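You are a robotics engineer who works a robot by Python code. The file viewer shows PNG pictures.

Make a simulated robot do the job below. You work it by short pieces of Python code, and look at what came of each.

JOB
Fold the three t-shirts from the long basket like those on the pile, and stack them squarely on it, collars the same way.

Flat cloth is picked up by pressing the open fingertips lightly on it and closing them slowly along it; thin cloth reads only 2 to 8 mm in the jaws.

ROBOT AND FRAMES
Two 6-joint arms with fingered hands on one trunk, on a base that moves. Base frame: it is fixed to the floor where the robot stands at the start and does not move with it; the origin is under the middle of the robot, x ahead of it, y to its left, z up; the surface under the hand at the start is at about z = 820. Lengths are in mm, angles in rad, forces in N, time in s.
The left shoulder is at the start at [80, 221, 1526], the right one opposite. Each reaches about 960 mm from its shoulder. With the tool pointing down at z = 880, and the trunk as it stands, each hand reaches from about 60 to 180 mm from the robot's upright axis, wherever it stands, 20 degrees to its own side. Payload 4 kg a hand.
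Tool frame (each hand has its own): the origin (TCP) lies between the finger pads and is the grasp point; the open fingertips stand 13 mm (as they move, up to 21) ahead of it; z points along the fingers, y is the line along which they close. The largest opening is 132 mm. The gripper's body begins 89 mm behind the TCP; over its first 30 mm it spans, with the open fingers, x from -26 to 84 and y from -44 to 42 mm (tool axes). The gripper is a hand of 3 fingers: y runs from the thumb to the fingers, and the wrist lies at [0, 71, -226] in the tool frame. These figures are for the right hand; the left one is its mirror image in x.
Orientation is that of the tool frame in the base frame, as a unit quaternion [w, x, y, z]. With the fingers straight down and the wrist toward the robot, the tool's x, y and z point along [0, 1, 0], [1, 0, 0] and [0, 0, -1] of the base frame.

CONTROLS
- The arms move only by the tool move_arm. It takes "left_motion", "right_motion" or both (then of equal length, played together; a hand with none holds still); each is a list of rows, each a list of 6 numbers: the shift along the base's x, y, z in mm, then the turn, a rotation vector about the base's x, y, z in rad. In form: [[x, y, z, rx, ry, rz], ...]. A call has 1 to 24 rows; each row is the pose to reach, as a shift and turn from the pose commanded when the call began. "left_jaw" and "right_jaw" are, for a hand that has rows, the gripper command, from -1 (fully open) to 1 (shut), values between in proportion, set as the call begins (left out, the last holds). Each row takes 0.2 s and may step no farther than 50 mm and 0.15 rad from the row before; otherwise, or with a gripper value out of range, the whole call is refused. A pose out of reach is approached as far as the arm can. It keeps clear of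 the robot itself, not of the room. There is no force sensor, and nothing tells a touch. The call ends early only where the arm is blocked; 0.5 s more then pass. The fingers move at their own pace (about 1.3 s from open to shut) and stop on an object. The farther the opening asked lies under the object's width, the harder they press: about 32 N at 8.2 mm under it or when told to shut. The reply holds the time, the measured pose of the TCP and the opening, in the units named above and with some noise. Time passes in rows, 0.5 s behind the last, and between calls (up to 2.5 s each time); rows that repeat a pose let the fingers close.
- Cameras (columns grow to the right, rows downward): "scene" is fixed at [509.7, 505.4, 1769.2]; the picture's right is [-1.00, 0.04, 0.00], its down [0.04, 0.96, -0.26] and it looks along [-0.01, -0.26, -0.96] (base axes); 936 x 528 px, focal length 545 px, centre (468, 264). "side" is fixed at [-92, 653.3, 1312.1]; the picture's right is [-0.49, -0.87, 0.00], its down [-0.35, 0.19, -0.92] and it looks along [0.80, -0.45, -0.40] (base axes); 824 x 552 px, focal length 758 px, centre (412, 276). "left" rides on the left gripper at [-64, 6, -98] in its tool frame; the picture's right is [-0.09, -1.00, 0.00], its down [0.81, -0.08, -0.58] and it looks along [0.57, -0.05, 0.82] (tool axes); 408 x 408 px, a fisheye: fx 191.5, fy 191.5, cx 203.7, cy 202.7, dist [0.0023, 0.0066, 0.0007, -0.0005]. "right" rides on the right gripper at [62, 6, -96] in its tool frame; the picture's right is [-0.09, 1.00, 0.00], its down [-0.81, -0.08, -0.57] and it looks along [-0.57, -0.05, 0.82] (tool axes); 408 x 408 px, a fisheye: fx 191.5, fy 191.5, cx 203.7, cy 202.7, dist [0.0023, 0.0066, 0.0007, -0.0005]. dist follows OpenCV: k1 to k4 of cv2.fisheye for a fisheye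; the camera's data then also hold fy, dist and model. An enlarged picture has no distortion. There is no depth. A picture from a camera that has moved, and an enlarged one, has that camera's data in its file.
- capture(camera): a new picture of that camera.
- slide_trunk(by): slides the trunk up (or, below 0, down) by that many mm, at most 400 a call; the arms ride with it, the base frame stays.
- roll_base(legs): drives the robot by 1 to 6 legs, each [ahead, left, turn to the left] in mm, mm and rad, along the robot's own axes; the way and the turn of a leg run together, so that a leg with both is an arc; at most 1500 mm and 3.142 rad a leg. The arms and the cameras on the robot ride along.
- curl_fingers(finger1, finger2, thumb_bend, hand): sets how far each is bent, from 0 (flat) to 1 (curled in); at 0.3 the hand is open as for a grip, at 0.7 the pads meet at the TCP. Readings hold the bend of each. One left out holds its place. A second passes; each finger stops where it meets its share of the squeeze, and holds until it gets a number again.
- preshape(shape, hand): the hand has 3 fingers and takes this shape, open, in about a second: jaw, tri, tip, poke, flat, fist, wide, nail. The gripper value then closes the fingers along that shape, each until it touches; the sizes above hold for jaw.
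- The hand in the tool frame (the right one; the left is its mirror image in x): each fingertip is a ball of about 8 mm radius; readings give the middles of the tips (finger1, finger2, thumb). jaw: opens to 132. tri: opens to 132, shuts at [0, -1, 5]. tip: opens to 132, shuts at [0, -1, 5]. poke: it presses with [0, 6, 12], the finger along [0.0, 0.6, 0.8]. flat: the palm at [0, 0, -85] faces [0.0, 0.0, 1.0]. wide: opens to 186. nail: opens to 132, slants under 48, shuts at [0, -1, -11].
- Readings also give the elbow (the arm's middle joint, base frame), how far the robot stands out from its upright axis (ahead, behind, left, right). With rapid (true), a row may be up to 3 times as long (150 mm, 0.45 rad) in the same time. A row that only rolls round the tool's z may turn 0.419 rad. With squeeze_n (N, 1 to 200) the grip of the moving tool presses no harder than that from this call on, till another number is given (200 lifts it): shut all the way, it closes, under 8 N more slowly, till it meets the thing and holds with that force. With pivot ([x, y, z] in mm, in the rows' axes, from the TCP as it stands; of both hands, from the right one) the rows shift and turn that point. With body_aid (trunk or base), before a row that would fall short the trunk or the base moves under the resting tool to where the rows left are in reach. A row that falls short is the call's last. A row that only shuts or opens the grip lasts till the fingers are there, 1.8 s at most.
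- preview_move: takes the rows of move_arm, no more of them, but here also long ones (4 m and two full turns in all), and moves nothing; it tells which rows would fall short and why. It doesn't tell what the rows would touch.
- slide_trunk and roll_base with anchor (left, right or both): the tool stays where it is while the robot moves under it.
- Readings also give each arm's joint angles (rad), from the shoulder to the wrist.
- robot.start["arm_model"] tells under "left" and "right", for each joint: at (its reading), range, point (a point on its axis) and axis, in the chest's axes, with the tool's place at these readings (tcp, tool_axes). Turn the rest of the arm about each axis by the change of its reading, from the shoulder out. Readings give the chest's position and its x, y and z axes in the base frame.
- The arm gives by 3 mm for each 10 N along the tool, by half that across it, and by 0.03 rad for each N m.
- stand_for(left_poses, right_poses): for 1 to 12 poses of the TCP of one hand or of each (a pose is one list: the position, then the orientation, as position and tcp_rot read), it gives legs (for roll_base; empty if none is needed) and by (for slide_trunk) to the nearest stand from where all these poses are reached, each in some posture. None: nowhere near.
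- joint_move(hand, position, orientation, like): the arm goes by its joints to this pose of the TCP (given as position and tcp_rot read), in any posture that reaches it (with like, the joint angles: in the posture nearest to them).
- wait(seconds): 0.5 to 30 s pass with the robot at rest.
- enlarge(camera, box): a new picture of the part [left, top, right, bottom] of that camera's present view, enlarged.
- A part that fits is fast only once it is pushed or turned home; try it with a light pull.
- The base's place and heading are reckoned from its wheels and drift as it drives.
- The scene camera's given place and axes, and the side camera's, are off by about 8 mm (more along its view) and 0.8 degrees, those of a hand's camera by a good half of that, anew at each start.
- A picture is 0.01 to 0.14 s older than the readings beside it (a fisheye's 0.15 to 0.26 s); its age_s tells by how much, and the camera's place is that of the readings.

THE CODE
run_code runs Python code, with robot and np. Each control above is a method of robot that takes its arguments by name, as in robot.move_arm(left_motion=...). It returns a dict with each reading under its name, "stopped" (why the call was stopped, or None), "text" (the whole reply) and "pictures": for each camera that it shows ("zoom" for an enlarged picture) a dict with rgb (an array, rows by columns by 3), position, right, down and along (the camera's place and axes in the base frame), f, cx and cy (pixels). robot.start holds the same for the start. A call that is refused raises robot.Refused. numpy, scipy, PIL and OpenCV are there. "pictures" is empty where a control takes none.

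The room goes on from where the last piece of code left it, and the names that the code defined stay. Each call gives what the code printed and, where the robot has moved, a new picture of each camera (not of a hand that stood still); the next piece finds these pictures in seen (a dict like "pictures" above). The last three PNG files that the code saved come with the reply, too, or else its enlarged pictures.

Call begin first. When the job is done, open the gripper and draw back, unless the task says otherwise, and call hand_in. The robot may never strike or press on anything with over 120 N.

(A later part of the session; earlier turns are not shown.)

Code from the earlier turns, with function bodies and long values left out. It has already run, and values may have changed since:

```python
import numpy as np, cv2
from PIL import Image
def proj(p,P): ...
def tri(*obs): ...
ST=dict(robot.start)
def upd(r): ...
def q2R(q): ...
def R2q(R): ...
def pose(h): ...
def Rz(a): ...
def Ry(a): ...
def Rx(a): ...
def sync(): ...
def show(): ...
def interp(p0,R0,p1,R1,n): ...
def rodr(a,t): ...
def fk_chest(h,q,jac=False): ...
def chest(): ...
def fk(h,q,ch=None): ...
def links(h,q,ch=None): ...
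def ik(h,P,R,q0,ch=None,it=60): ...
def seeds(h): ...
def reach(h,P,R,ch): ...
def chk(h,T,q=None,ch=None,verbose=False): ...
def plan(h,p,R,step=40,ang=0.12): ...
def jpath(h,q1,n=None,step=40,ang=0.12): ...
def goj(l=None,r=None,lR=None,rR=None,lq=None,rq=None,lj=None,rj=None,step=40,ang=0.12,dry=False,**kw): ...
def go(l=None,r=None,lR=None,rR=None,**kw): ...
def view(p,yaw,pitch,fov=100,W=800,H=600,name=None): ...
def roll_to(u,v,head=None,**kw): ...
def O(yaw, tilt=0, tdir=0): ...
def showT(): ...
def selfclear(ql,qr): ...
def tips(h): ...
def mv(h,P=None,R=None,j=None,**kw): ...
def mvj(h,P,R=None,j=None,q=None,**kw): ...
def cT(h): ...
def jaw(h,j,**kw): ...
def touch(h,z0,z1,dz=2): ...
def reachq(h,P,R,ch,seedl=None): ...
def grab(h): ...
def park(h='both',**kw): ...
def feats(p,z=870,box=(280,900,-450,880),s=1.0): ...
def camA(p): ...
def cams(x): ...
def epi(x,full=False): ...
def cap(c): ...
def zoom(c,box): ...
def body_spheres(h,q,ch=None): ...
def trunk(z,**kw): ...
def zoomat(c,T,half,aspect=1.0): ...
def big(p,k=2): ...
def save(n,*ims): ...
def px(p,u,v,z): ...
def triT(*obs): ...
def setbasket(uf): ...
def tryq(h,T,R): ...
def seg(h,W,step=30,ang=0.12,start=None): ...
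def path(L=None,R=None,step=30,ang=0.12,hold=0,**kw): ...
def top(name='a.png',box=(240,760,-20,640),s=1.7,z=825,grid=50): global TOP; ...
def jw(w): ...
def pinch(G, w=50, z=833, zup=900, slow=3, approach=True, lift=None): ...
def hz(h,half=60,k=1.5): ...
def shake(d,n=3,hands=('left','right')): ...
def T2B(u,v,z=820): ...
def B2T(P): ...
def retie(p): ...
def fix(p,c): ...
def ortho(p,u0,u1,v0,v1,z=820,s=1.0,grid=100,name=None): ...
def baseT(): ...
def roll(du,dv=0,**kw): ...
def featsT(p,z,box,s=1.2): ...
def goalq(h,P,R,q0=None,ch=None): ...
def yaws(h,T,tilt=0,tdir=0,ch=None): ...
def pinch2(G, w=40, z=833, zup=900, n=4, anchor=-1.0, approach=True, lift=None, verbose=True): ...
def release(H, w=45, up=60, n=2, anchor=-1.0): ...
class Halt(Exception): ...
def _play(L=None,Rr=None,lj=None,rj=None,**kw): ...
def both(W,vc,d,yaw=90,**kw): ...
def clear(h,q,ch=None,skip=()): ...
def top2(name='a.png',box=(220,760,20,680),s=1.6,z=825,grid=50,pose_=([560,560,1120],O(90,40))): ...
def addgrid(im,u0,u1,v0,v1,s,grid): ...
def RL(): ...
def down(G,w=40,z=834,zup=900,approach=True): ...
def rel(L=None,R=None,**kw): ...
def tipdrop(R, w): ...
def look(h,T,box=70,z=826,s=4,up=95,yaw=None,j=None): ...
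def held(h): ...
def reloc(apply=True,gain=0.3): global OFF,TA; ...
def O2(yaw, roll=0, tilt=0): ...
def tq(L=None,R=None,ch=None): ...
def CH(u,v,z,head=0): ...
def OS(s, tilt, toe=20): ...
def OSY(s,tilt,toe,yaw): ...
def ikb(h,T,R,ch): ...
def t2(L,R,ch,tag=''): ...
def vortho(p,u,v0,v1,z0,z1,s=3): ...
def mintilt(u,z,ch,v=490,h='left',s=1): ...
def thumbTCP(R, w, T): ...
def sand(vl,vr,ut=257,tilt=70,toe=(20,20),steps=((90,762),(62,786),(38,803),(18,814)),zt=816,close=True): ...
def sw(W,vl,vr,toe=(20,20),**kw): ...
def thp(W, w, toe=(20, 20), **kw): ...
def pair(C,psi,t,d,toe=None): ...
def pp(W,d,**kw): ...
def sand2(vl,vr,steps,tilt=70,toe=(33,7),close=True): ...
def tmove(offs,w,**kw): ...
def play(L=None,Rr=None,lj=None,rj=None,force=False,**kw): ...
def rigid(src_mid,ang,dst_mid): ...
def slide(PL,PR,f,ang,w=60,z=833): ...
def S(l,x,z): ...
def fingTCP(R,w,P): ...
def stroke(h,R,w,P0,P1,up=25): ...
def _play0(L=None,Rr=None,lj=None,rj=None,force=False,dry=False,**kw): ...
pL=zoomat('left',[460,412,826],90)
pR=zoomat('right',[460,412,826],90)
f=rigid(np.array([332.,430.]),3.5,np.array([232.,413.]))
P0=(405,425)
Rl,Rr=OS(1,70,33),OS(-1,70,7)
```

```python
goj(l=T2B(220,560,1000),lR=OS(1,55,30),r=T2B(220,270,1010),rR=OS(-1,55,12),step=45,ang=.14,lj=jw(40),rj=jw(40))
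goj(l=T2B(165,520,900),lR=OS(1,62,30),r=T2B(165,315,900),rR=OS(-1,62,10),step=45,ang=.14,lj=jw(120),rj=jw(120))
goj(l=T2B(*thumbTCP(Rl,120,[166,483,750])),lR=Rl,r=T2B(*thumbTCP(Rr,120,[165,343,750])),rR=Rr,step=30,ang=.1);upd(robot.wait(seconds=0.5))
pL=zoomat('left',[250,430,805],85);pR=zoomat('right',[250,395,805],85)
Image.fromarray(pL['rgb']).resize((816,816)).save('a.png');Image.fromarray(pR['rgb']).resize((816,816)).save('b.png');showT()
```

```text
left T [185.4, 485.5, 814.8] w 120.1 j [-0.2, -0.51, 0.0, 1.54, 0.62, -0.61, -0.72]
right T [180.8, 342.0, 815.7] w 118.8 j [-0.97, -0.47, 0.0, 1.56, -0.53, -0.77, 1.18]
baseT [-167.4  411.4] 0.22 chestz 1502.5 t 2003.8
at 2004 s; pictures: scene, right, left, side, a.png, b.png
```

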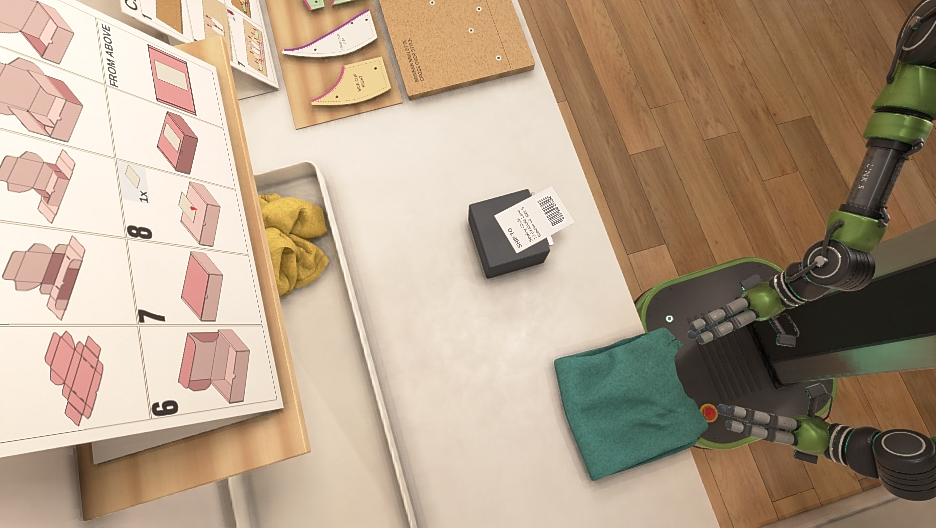

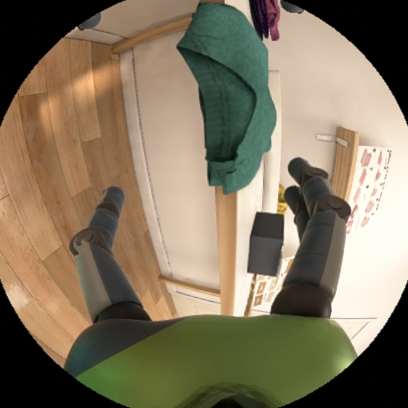

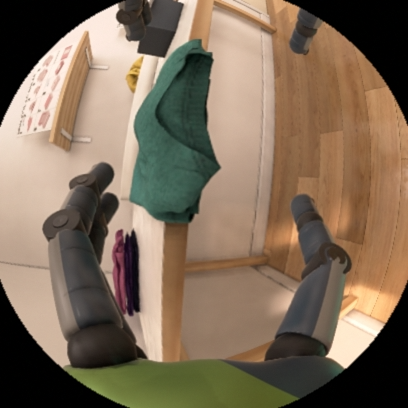

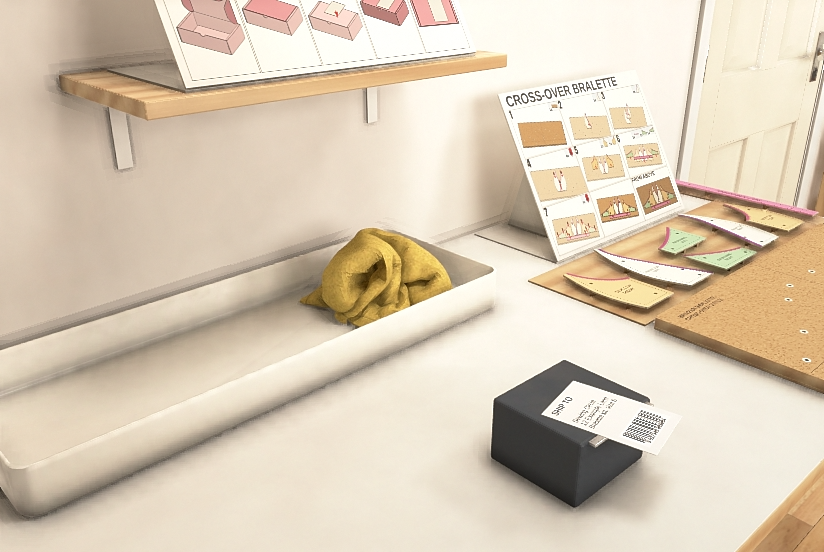

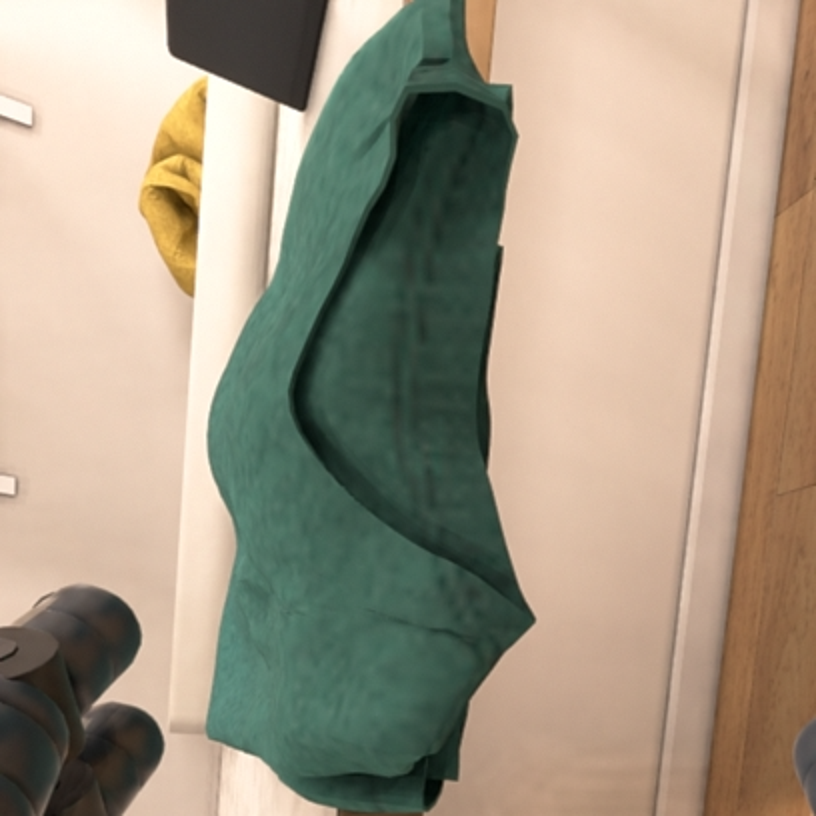

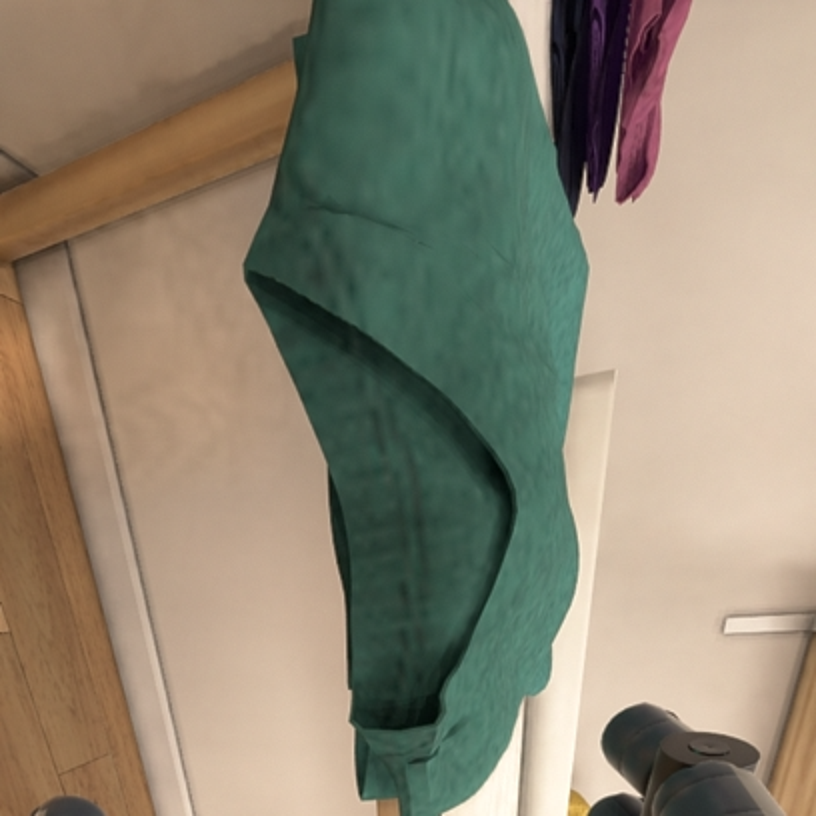

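```python
print(triT((pL,458/2,778/2),(pR,295/2,38/2)),triT((pL,511/2,86/2),(pR,362/2,798/2)),triT((pL,535/2,622/2),(pR,245/2,268/2)))
sand2(483,343,[(120,270,752),(100,270,775),(88,260,787),(66,258,800),(44,258,810),(26,258,815)],close=False)
pL=zoomat('left',[255,470,820],85);pR=zoomat('right',[255,355,820],85)
Image.fromarray(pL['rgb']).resize((816,816)).save('a.png');Image.fromarray(pR['rgb']).resize((816,816)).save('b.png')
```

```text
(array([258.9, 502.6, 787.9]), array([0.1, 0.1])) (array([257. , 309.9, 790.2]), array([0.1, 0.1])) (array([234.3, 458.1, 779.8]), array([0.2, 0.2]))
clearance (2, 'fing', 'table', 'left', 1) self (42, 'cam', 'cam', 1) margin 0.86
120 [[272.0, 481.0, 753.0], [267.0, 344.0, 751.0]]
clearance (7, 'fing', 'table', 'left', 0) self (41, 'cam', 'cam', 0) margin 0.85
100 [[271.0, 483.0, 779.0], [272.0, 343.0, 776.0]]
88 [[262.0, 483.0, 793.0], [259.0, 344.0, 787.0]]
66 [[257.0, 481.0, 799.0], [256.0, 344.0, 797.0]]
44 [[257.0, 484.0, 814.0], [257.0, 344.0, 815.0]]
26 [[257.0, 482.0, 822.0], [257.0, 343.0, 816.0]]
at 2013 s; pictures: scene, right, left, side, a.png, b.png
```

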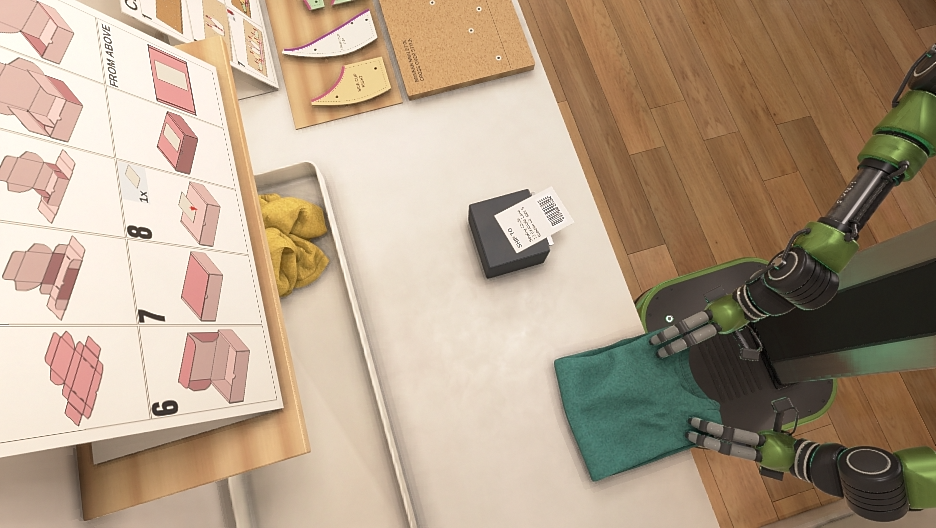

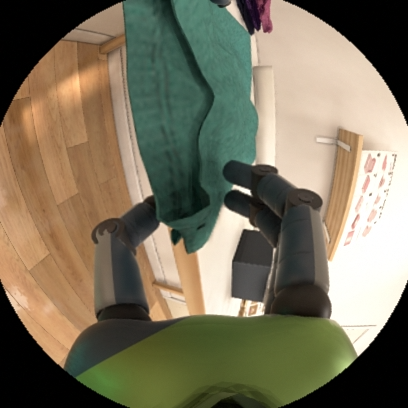

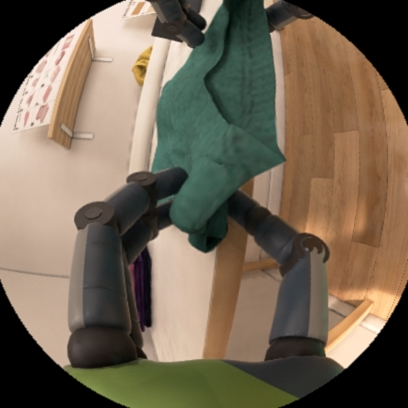

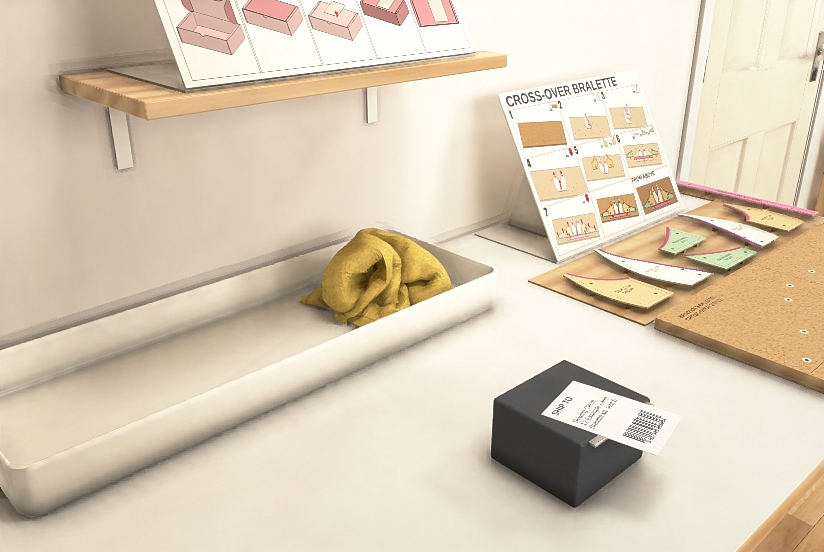

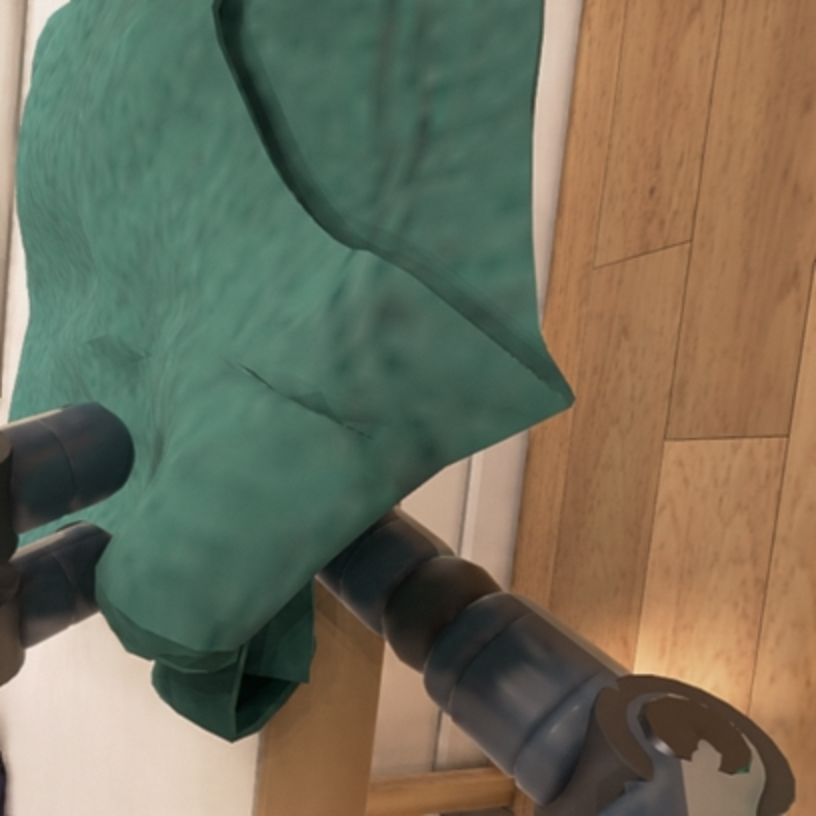

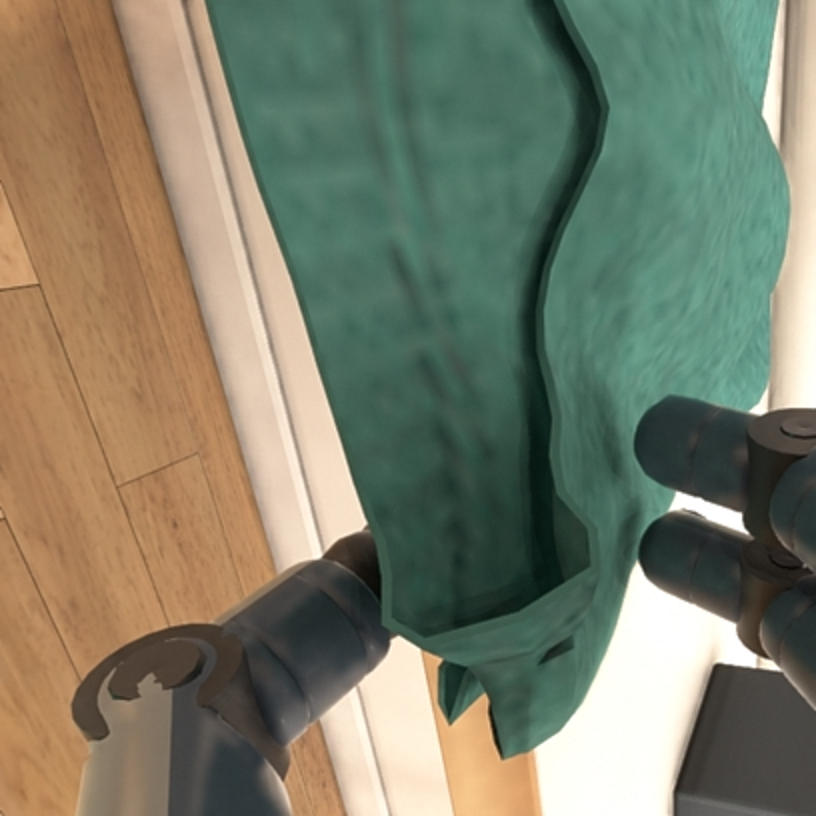

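```python
path(L=[(thumbTCP(Rl,10,[259,483,817]),Rl)],R=[(thumbTCP(Rr,10,[258,343,817]),Rr)],lj=1,rj=1,step=8,hold=3)
print(held('left'),held('right'),cT('left'),cT('right'));showT()
top('a.png',box=(180,500,270,560),s=2.6,z=838,grid=20)
```

```text
21.3 22.7 [260.07 485.45 830.98] [258.42 342.45 831.21]
left T [258.5, 485.2, 833.5] w 13.6 j [-0.12, -0.38, 0.0, 1.53, 0.56, -0.75, -0.7]
right T [259.2, 343.6, 830.0] w 0.3 j [-0.66, -0.36, 0.0, 1.55, -0.34, -0.73, 0.75]
baseT [-167.4  411.4] 0.22 chestz 1502.1 t 2015.1
at 2016 s; pictures: scene, right, left, side, a.png
```

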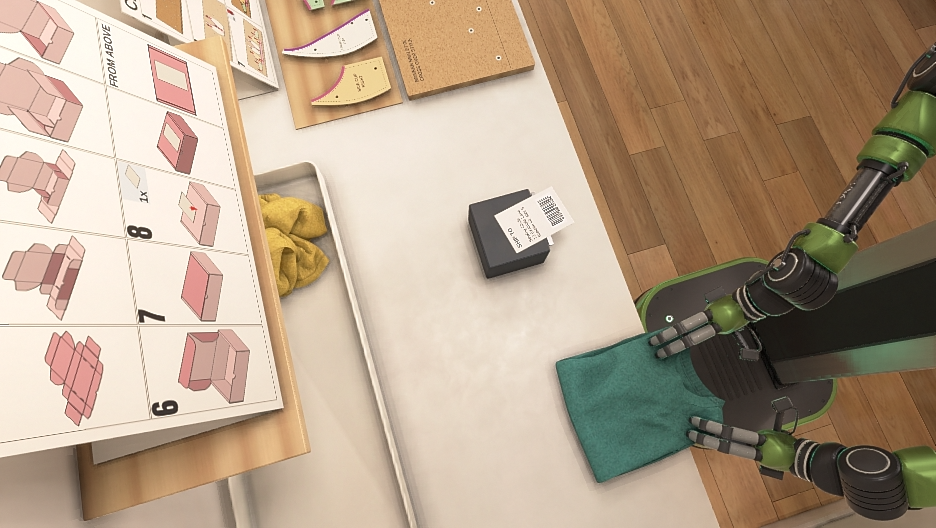

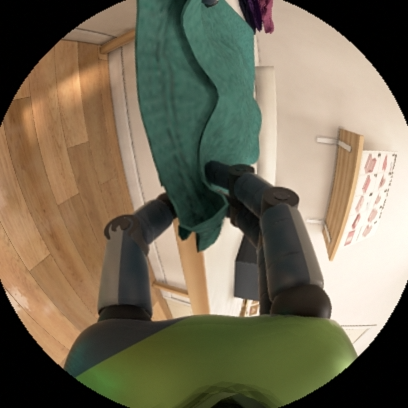

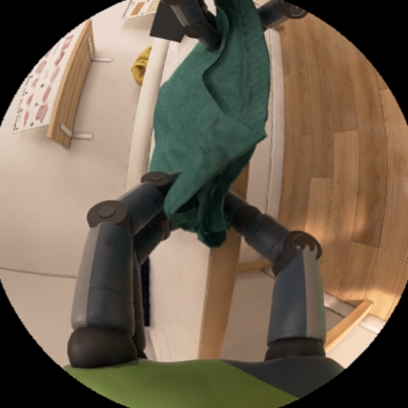

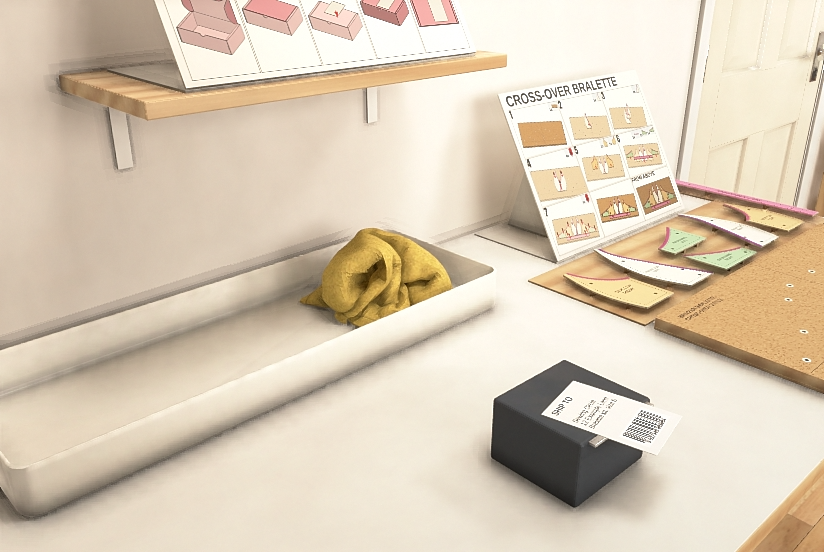

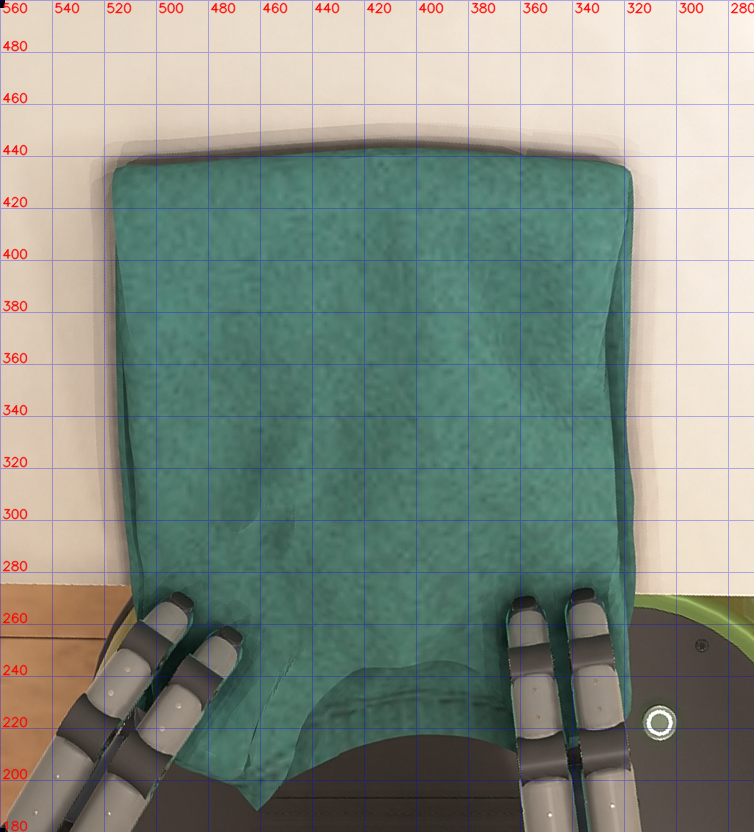

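```python
import linecache
D=float(cT('left')[1]-cT('right')[1]);vc=float(cT('left')[1]+cT('right')[1])/2;print(D,vc)
pp([(260,vc,860,0,68),(300,vc,940,0,60)],D,step=15,hold=2)
print(held('left'),held('right'))
save('a.png',big(cap('left'),2));save('b.png',big(cap('right'),2))
```

```text
142.99928770289063 413.951231806122
21.0 15.5
at 2018 s; pictures: scene, right, left, side, a.png, b.png
```

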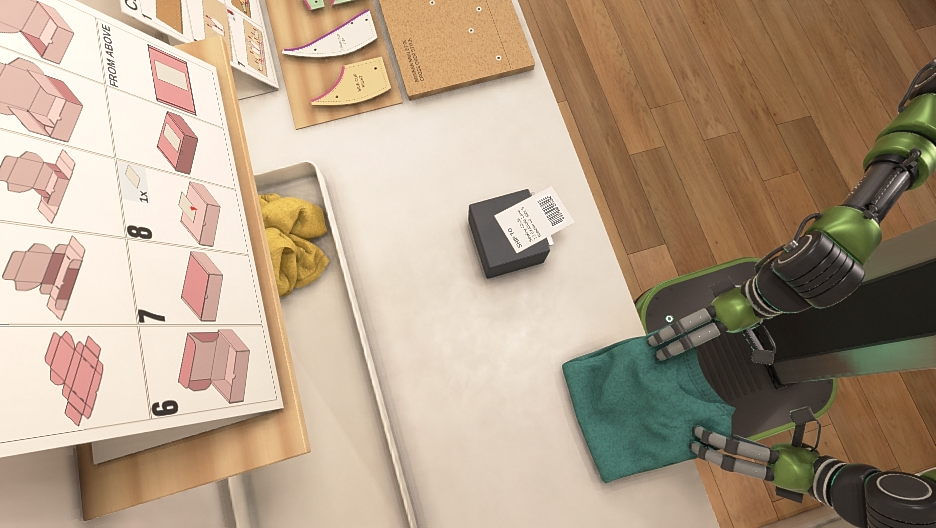

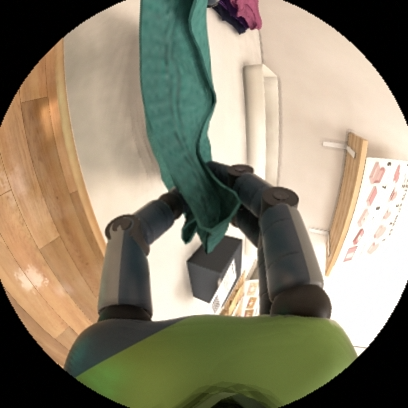

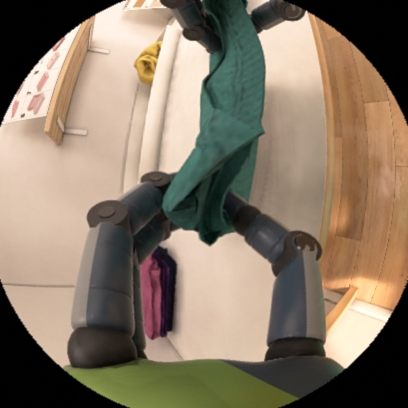

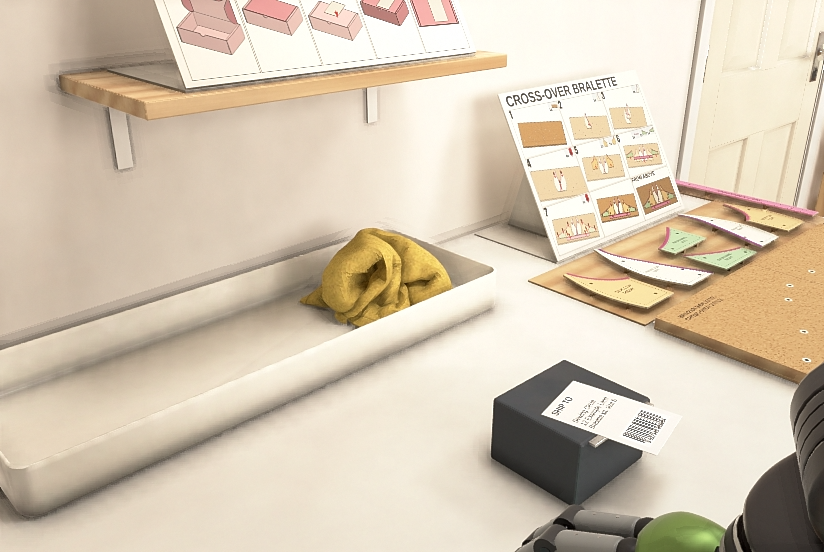

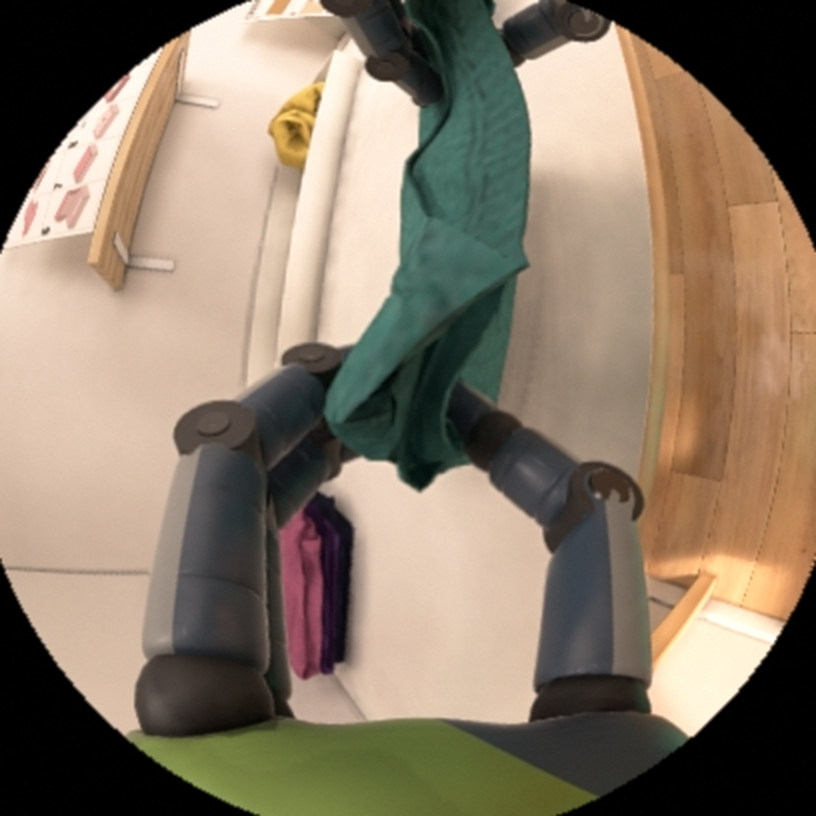

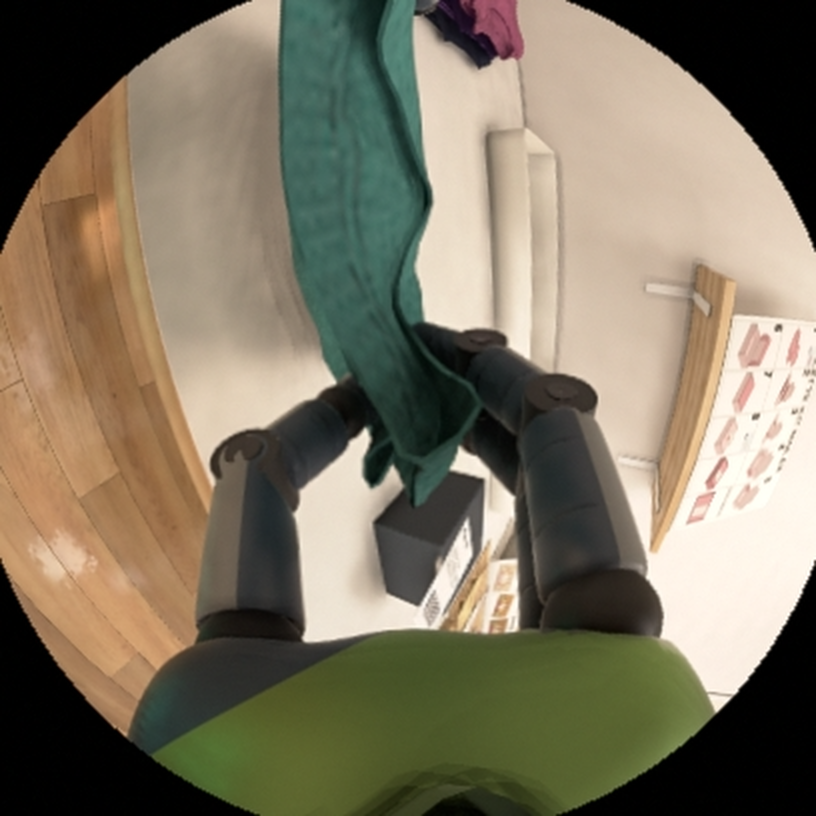

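```python
pp([(330,vc,1000,0,58),(300,vc,1045,0,60),(275,vc,1055,0,62)],D,step=15,hold=1)
trunk(1540)
r=roll(290,78);print(r['stopped']);showT()
print(held('left'),held('right'),ST['stands out'])
```

```text
None
left T [563.0, 560.6, 1095.4] w 13.4 j [-0.1, -0.39, 0.0, 2.28, 0.4, -1.55, -0.29]
right T [559.8, 418.0, 1090.7] w 0.3 j [-0.56, -0.37, 0.0, 2.3, -0.11, -1.56, 0.44]
baseT [118.4 487.4] 0.212 chestz 1535.1 t 2025.2
21.5 15.5 [470.0, 290.0, 299.0, 348.0]
at 2025 s; pictures: scene, right, left, side
```

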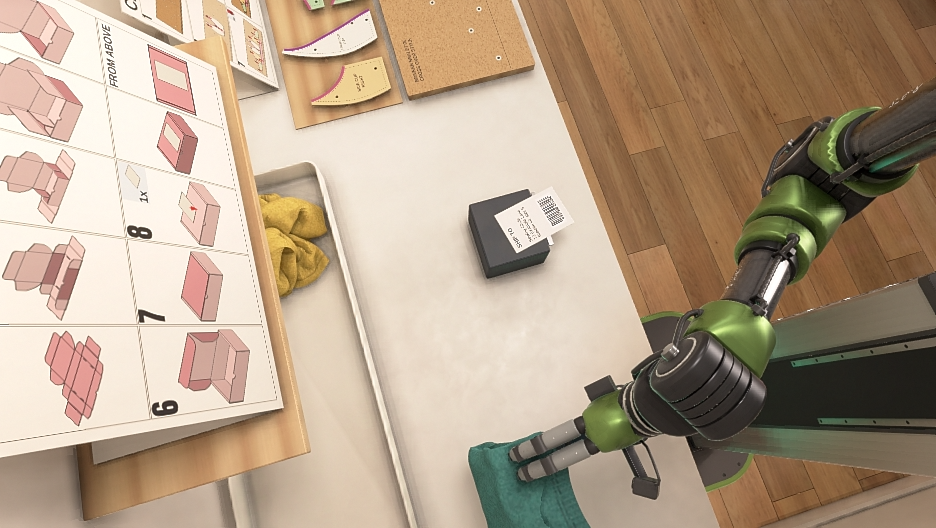

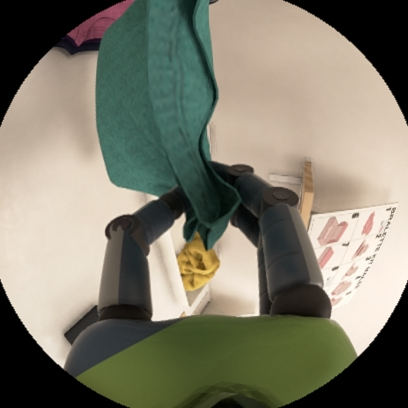

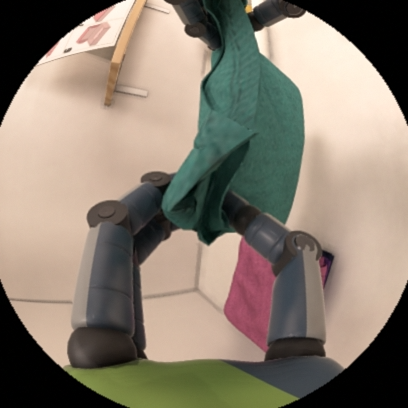

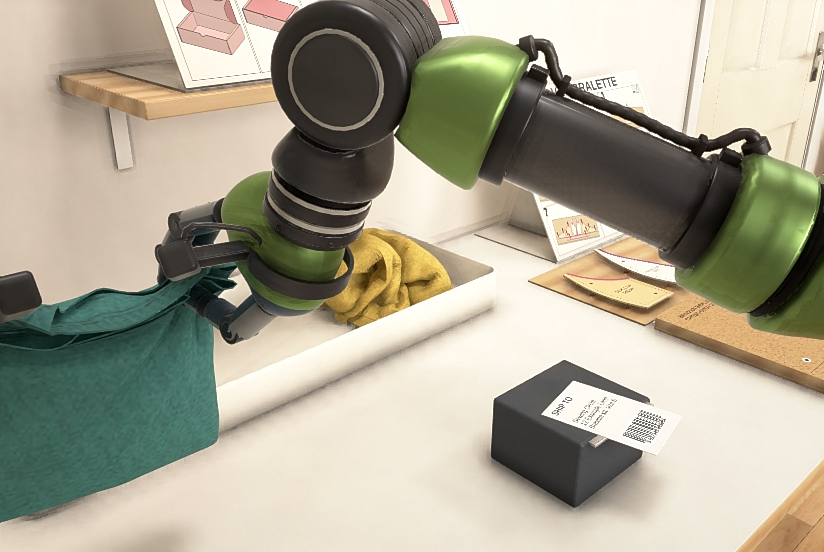

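```python
trunk(1568);r=roll(92,0);print(r['stopped']);showT()
def ppdry(W,d,**kw):
    return pp(W,d,dry=True,**kw)
W1=[(655,560,1120,8,60),(655,640,1120,28,57),(656,700,1118,55,56),(657,750,1115,78,55),(658,800,1110,90,52)]
Q=ppdry(W1,D,step=20,ang=0.08)
for w in W1+[(661,830,1105,90,50)]: t2(*pair(w[:3],w[3],w[4],D),None,str(w))
for w in [(661,830,1060,90,50),(661,752,993,90,45),(661,690,912,90,38),(661,610,915,90,38)]: t2(*pair(w[:3],w[3],w[4],D),CH(210,488,1528),str(w))
```

```text
None
left T [649.7, 558.1, 1129.1] w 13.4 j [-0.1, -0.39, 0.0, 2.29, 0.4, -1.56, -0.29]
right T [647.5, 417.1, 1125.8] w 0.3 j [-0.56, -0.36, 0.0, 2.3, -0.11, -1.56, 0.44]
baseT [208.2 490.9] 0.209 chestz 1568.4 t 2030.4
clearance (16, 'elbow', 'column', 'left', 8) self (38, 'cam', 'cam', 10) margin 0.13
(655, 560, 1120, 8, 60) L e0.00 m0.27 [0.1, -0.4, 0.0, 2.3, 0.4, -1.6, -0.4] (109, 'wrist', 'lwall') | R e0.00 m0.38 [-0.7, -0.2, 0.0, 2.2, -0.1, -1.6, 0.4] (160, 'knuckle', 'shelf') (42, 'cam', 'cam')
(655, 640, 1120, 28, 57) L e0.00 m0.19 [0.3, -0.5, 0.0, 2.4, 0.4, -1.5, -0.2] (-1, 'elbow', 'column') | R e0.00 m0.31 [-0.7, -0.0, 0.0, 2.0, 0.1, -1.7, 0.1] (162, 'box', 'shelf') (42, 'cam', 'cam')
(656, 700, 1118, 55, 56) L e0.00 m0.13 [0.1, -0.7, 0.0, 2.4, 0.1, -1.3, 0.5] (129, 'wrist', 'lwall') | R e0.00 m0.29 [-0.6, 0.2, 0.0, 1.7, 0.2, -1.7, -0.4] (143, 'wrist', 'shelf') (42, 'cam', 'cam')
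(657, 750, 1115, 78, 55) L e0.00 m0.16 [-0.2, -0.6, 0.0, 2.4, -0.1, -1.4, 1.1] (91, 'elbow', 'lwall') | R e0.00 m0.33 [-0.6, 0.5, 0.0, 1.3, 0.2, -1.7, -0.8] (157, 'tip', 'lwall') (42, 'cam', 'cam')
(658, 800, 1110, 90, 52) L e0.00 m0.19 [-0.1, -0.5, 0.0, 2.4, -0.1, -1.4, 1.2] (88, 'tip', 'lwall') | R e0.00 m0.43 [-0.7, 0.7, 0.0, 0.9, 0.2, -1.6, -1.0] (92, 'tip', 'lwall') (42, 'cam', 'cam')
(661, 830, 1105, 90, 50) L e0.00 m0.20 [0.1, -0.5, 0.0, 2.4, -0.0, -1.4, 1.0] (58, 'tip', 'lwall') | R e0.00 m0.53 [-0.8, 0.9, 0.0, 0.7, 0.2, -1.5, -0.9] (62, 'tip', 'lwall') (42, 'cam', 'cam')
(661, 830, 1060, 90, 50) L e0.00 m0.21 [0.1, -0.5, 0.0, 2.4, -0.0, -1.4, 1.0] (58, 'tip', 'lwall') | R e0.00 m0.52 [-0.7, 0.8, 0.0, 0.7, 0.2, -1.5, -0.9] (62, 'tip', 'lwall') (41, 'cam', 'cam')
(661, 752, 993, 90, 45) L e0.00 m0.38 [-0.2, -0.5, 0.0, 2.2, -0.1, -1.2, 1.4] (90, 'elbow', 'lwall') | R e0.00 m0.49 [-0.7, 0.7, 0.0, 0.8, 0.1, -1.5, -1.0] (139, 'tip', 'lwall') (42, 'cam', 'cam')
(661, 690, 912, 90, 38) L e0.00 m0.62 [-0.4, -0.5, 0.0, 1.9, -0.1, -1.0, 1.6] (69, 'elbow', 'lwall') | R e0.00 m0.57 [-0.6, 0.7, 0.0, 0.6, 0.0, -1.4, -1.0] (81, 'knuckle', 'bk_l') (42, 'cam', 'cam')
(661, 610, 915, 90, 38) L e0.00 m0.69 [-0.7, -0.4, 0.0, 1.9, -0.2, -1.1, 2.0] (59, 'elbow', 'lwall') | R e0.00 m0.46 [-0.5, 0.5, 0.0, 1.0, 0.0, -1.6, -1.1] (24, 'knuckle', 'bk_l') (42, 'cam', 'cam')
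at 2030 s; pictures: scene, right, left, side
```

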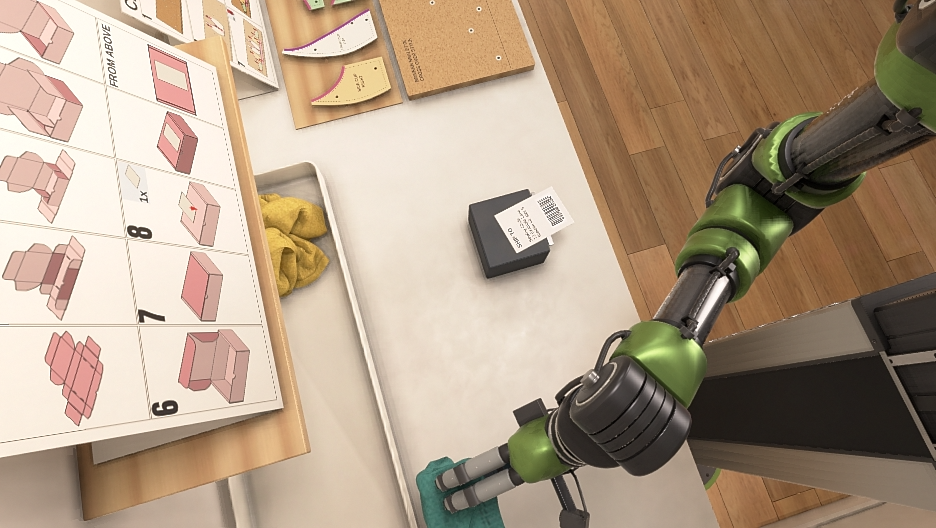

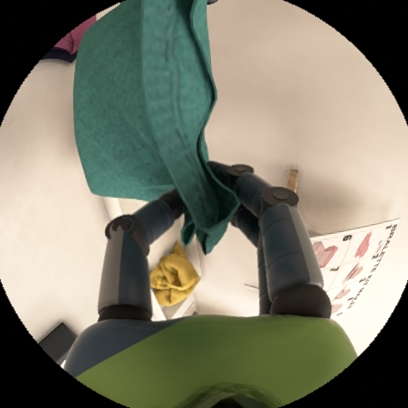

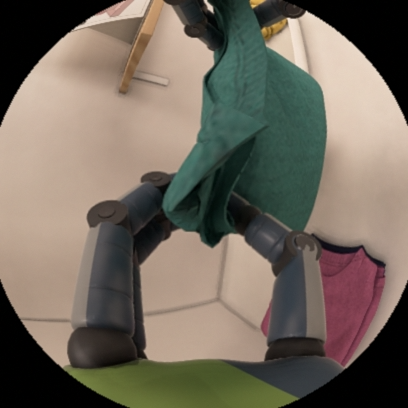

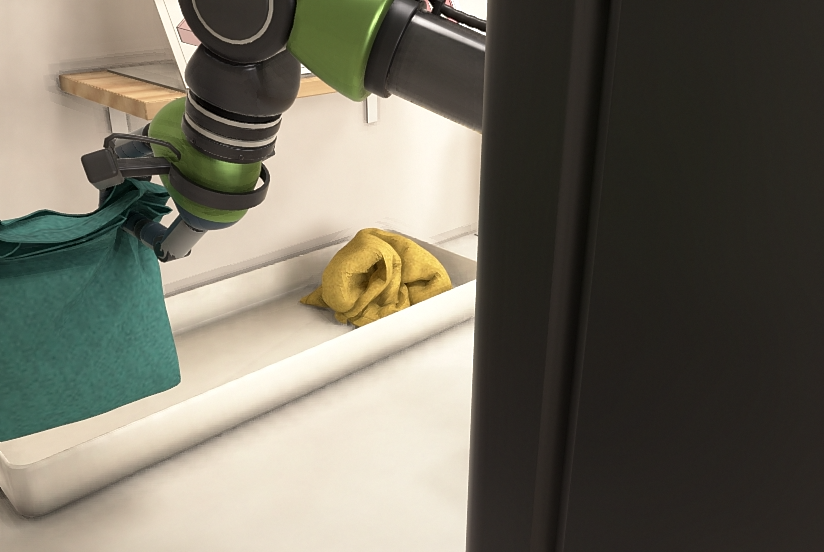

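```python
W1=[(660,545,1120,10,60),(664,600,1118,28,57),(662,660,1116,48,56),(658,735,1114,75,55),(658,790,1112,90,52)]
for w in W1: t2(*pair(w[:3],w[3],w[4],D),None,str(w))
ppdry(W1,D,step=20,ang=0.08)
pp(W1,D,step=20,ang=0.08,hold=3);showT();print(ST['stands out'],held('left'),held('right'))
pl=cap('left');pr=cap('right')
a=ortho(pl,500,820,560,910,z=884,s=2,grid=20);b=ortho(pr,500,820,560,910,z=884,s=2,grid=20)
save('a.png',np.hstack([a,b]))
```

```text
(660, 545, 1120, 10, 60) L e0.00 m0.27 [0.0, -0.4, 0.0, 2.3, 0.4, -1.5, -0.3] (128, 'elbow', 'lwall') | R e0.00 m0.38 [-0.6, -0.2, 0.0, 2.2, -0.0, -1.6, 0.3] (143, 'knuckle', 'shelf') (42, 'cam', 'cam')
(664, 600, 1118, 28, 57) L e0.00 m0.20 [0.1, -0.5, 0.0, 2.4, 0.3, -1.5, 0.0] (129, 'wrist', 'lwall') | R e0.00 m0.31 [-0.5, -0.0, 0.0, 2.0, 0.1, -1.7, -0.0] (130, 'box', 'shelf') (42, 'cam', 'cam')
(662, 660, 1116, 48, 56) L e0.00 m0.15 [-0.0, -0.6, 0.0, 2.4, 0.1, -1.3, 0.4] (118, 'elbow', 'lwall') | R e0.00 m0.28 [-0.6, 0.1, 0.0, 1.8, 0.2, -1.7, -0.3] (121, 'wrist', 'shelf') (42, 'cam', 'cam')
(658, 735, 1114, 75, 55) L e0.00 m0.16 [-0.2, -0.6, 0.0, 2.4, -0.1, -1.4, 1.1] (86, 'elbow', 'lwall') | R e0.00 m0.31 [-0.6, 0.4, 0.0, 1.4, 0.2, -1.7, -0.7] (163, 'wrist', 'shelf') (42, 'cam', 'cam')
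(658, 790, 1112, 90, 52) L e0.00 m0.18 [-0.1, -0.5, 0.0, 2.4, -0.2, -1.4, 1.3] (98, 'tip', 'lwall') | R e0.00 m0.40 [-0.7, 0.7, 0.0, 1.0, 0.2, -1.6, -1.0] (102, 'tip', 'lwall') (42, 'cam', 'cam')
clearance (86, 'elbow', 'lwall', 'left', 18) self (38, 'cam', 'cam', 14) margin 0.15
left T [587.6, 791.4, 1111.6] w 13.3 j [-0.12, -0.56, 0.0, 2.4, -0.16, -1.43, 1.27]
right T [733.6, 788.3, 1111.2] w 0.3 j [-0.7, 0.69, 0.0, 1.0, 0.22, -1.63, -0.95]
baseT [208.3 490.9] 0.209 chestz 1569.2 t 2038.8
[608.0, 290.0, 337.0, 320.0] 20.5 15.1
at 2039 s; pictures: scene, right, left, side, a.png
```

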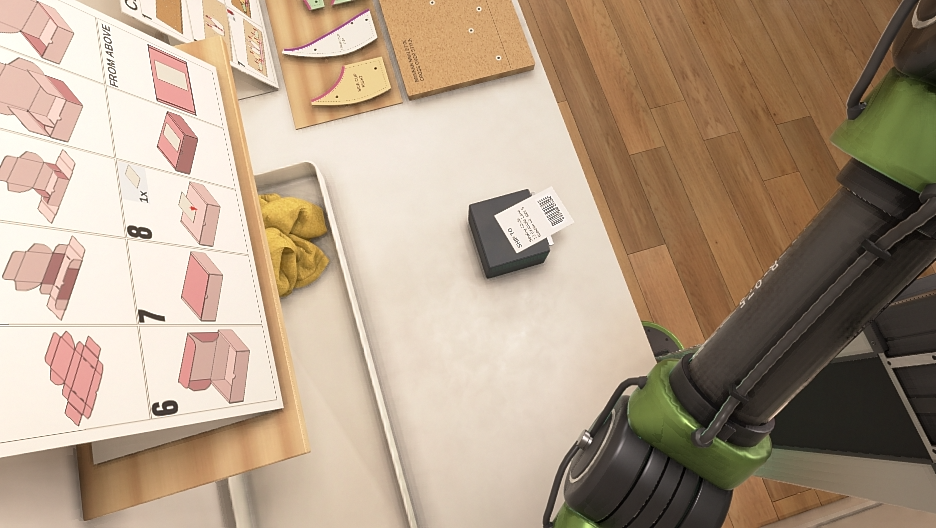

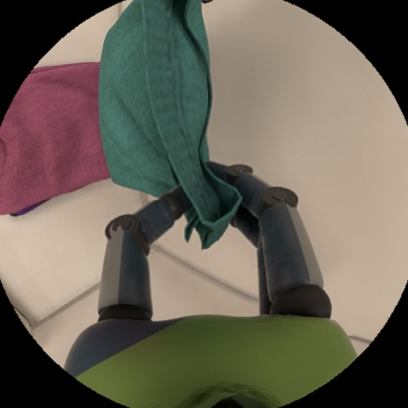

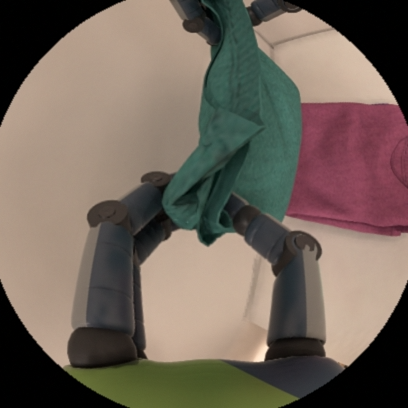

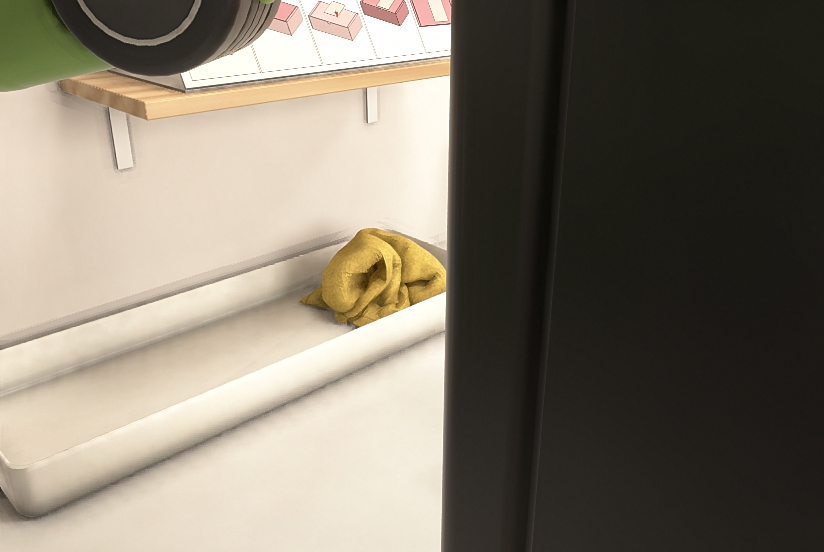

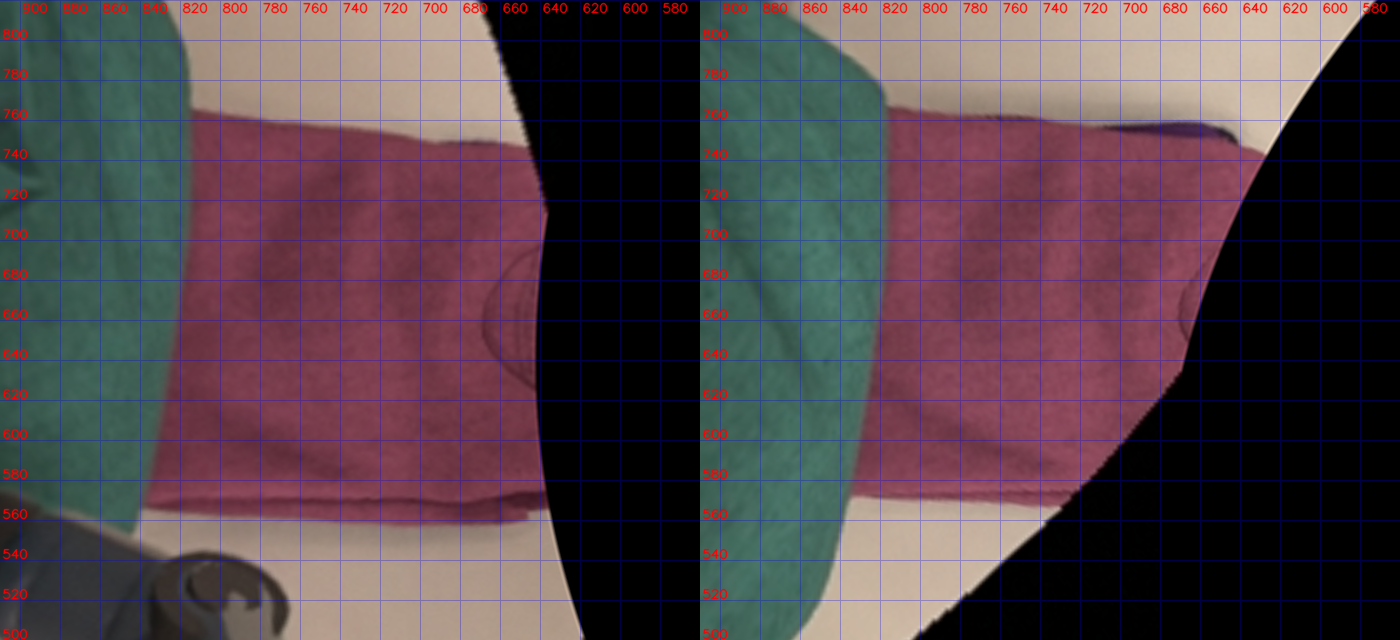

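```python
PS=89.5
pp([(661,827,1106,PS,50)],D,step=15,hold=2)
trunk(1528);showT()
pp([(661,827,1061,PS,50),(661,792,1034,PS,48),(661,749,994,PS,45)],D,step=10,hold=2);showT()
pl=cap('left');pr=cap('right')
a=ortho(pl,500,820,560,910,z=886,s=2,grid=20);b=ortho(pr,500,820,560,910,z=886,s=2,grid=20)
save('a.png',np.hstack([a,b]))
```

```text
left T [592.0, 829.4, 1065.6] w 13.3 j [0.13, -0.55, 0.0, 2.39, -0.03, -1.4, 1.03]
right T [734.9, 825.8, 1064.0] w 0.3 j [-0.75, 0.82, 0.0, 0.77, 0.19, -1.54, -0.92]
baseT [208.3 490.9] 0.209 chestz 1526.6 t 2042.2
left T [589.6, 747.3, 993.9] w 13.3 j [-0.24, -0.56, 0.0, 2.21, -0.11, -1.23, 1.43]
right T [732.5, 747.1, 993.8] w 0.3 j [-0.68, 0.66, 0.0, 0.87, 0.12, -1.55, -0.98]
baseT [208.3 490.9] 0.209 chestz 1526.7 t 2045.4
at 2046 s; pictures: scene, right, left, side, a.png
```

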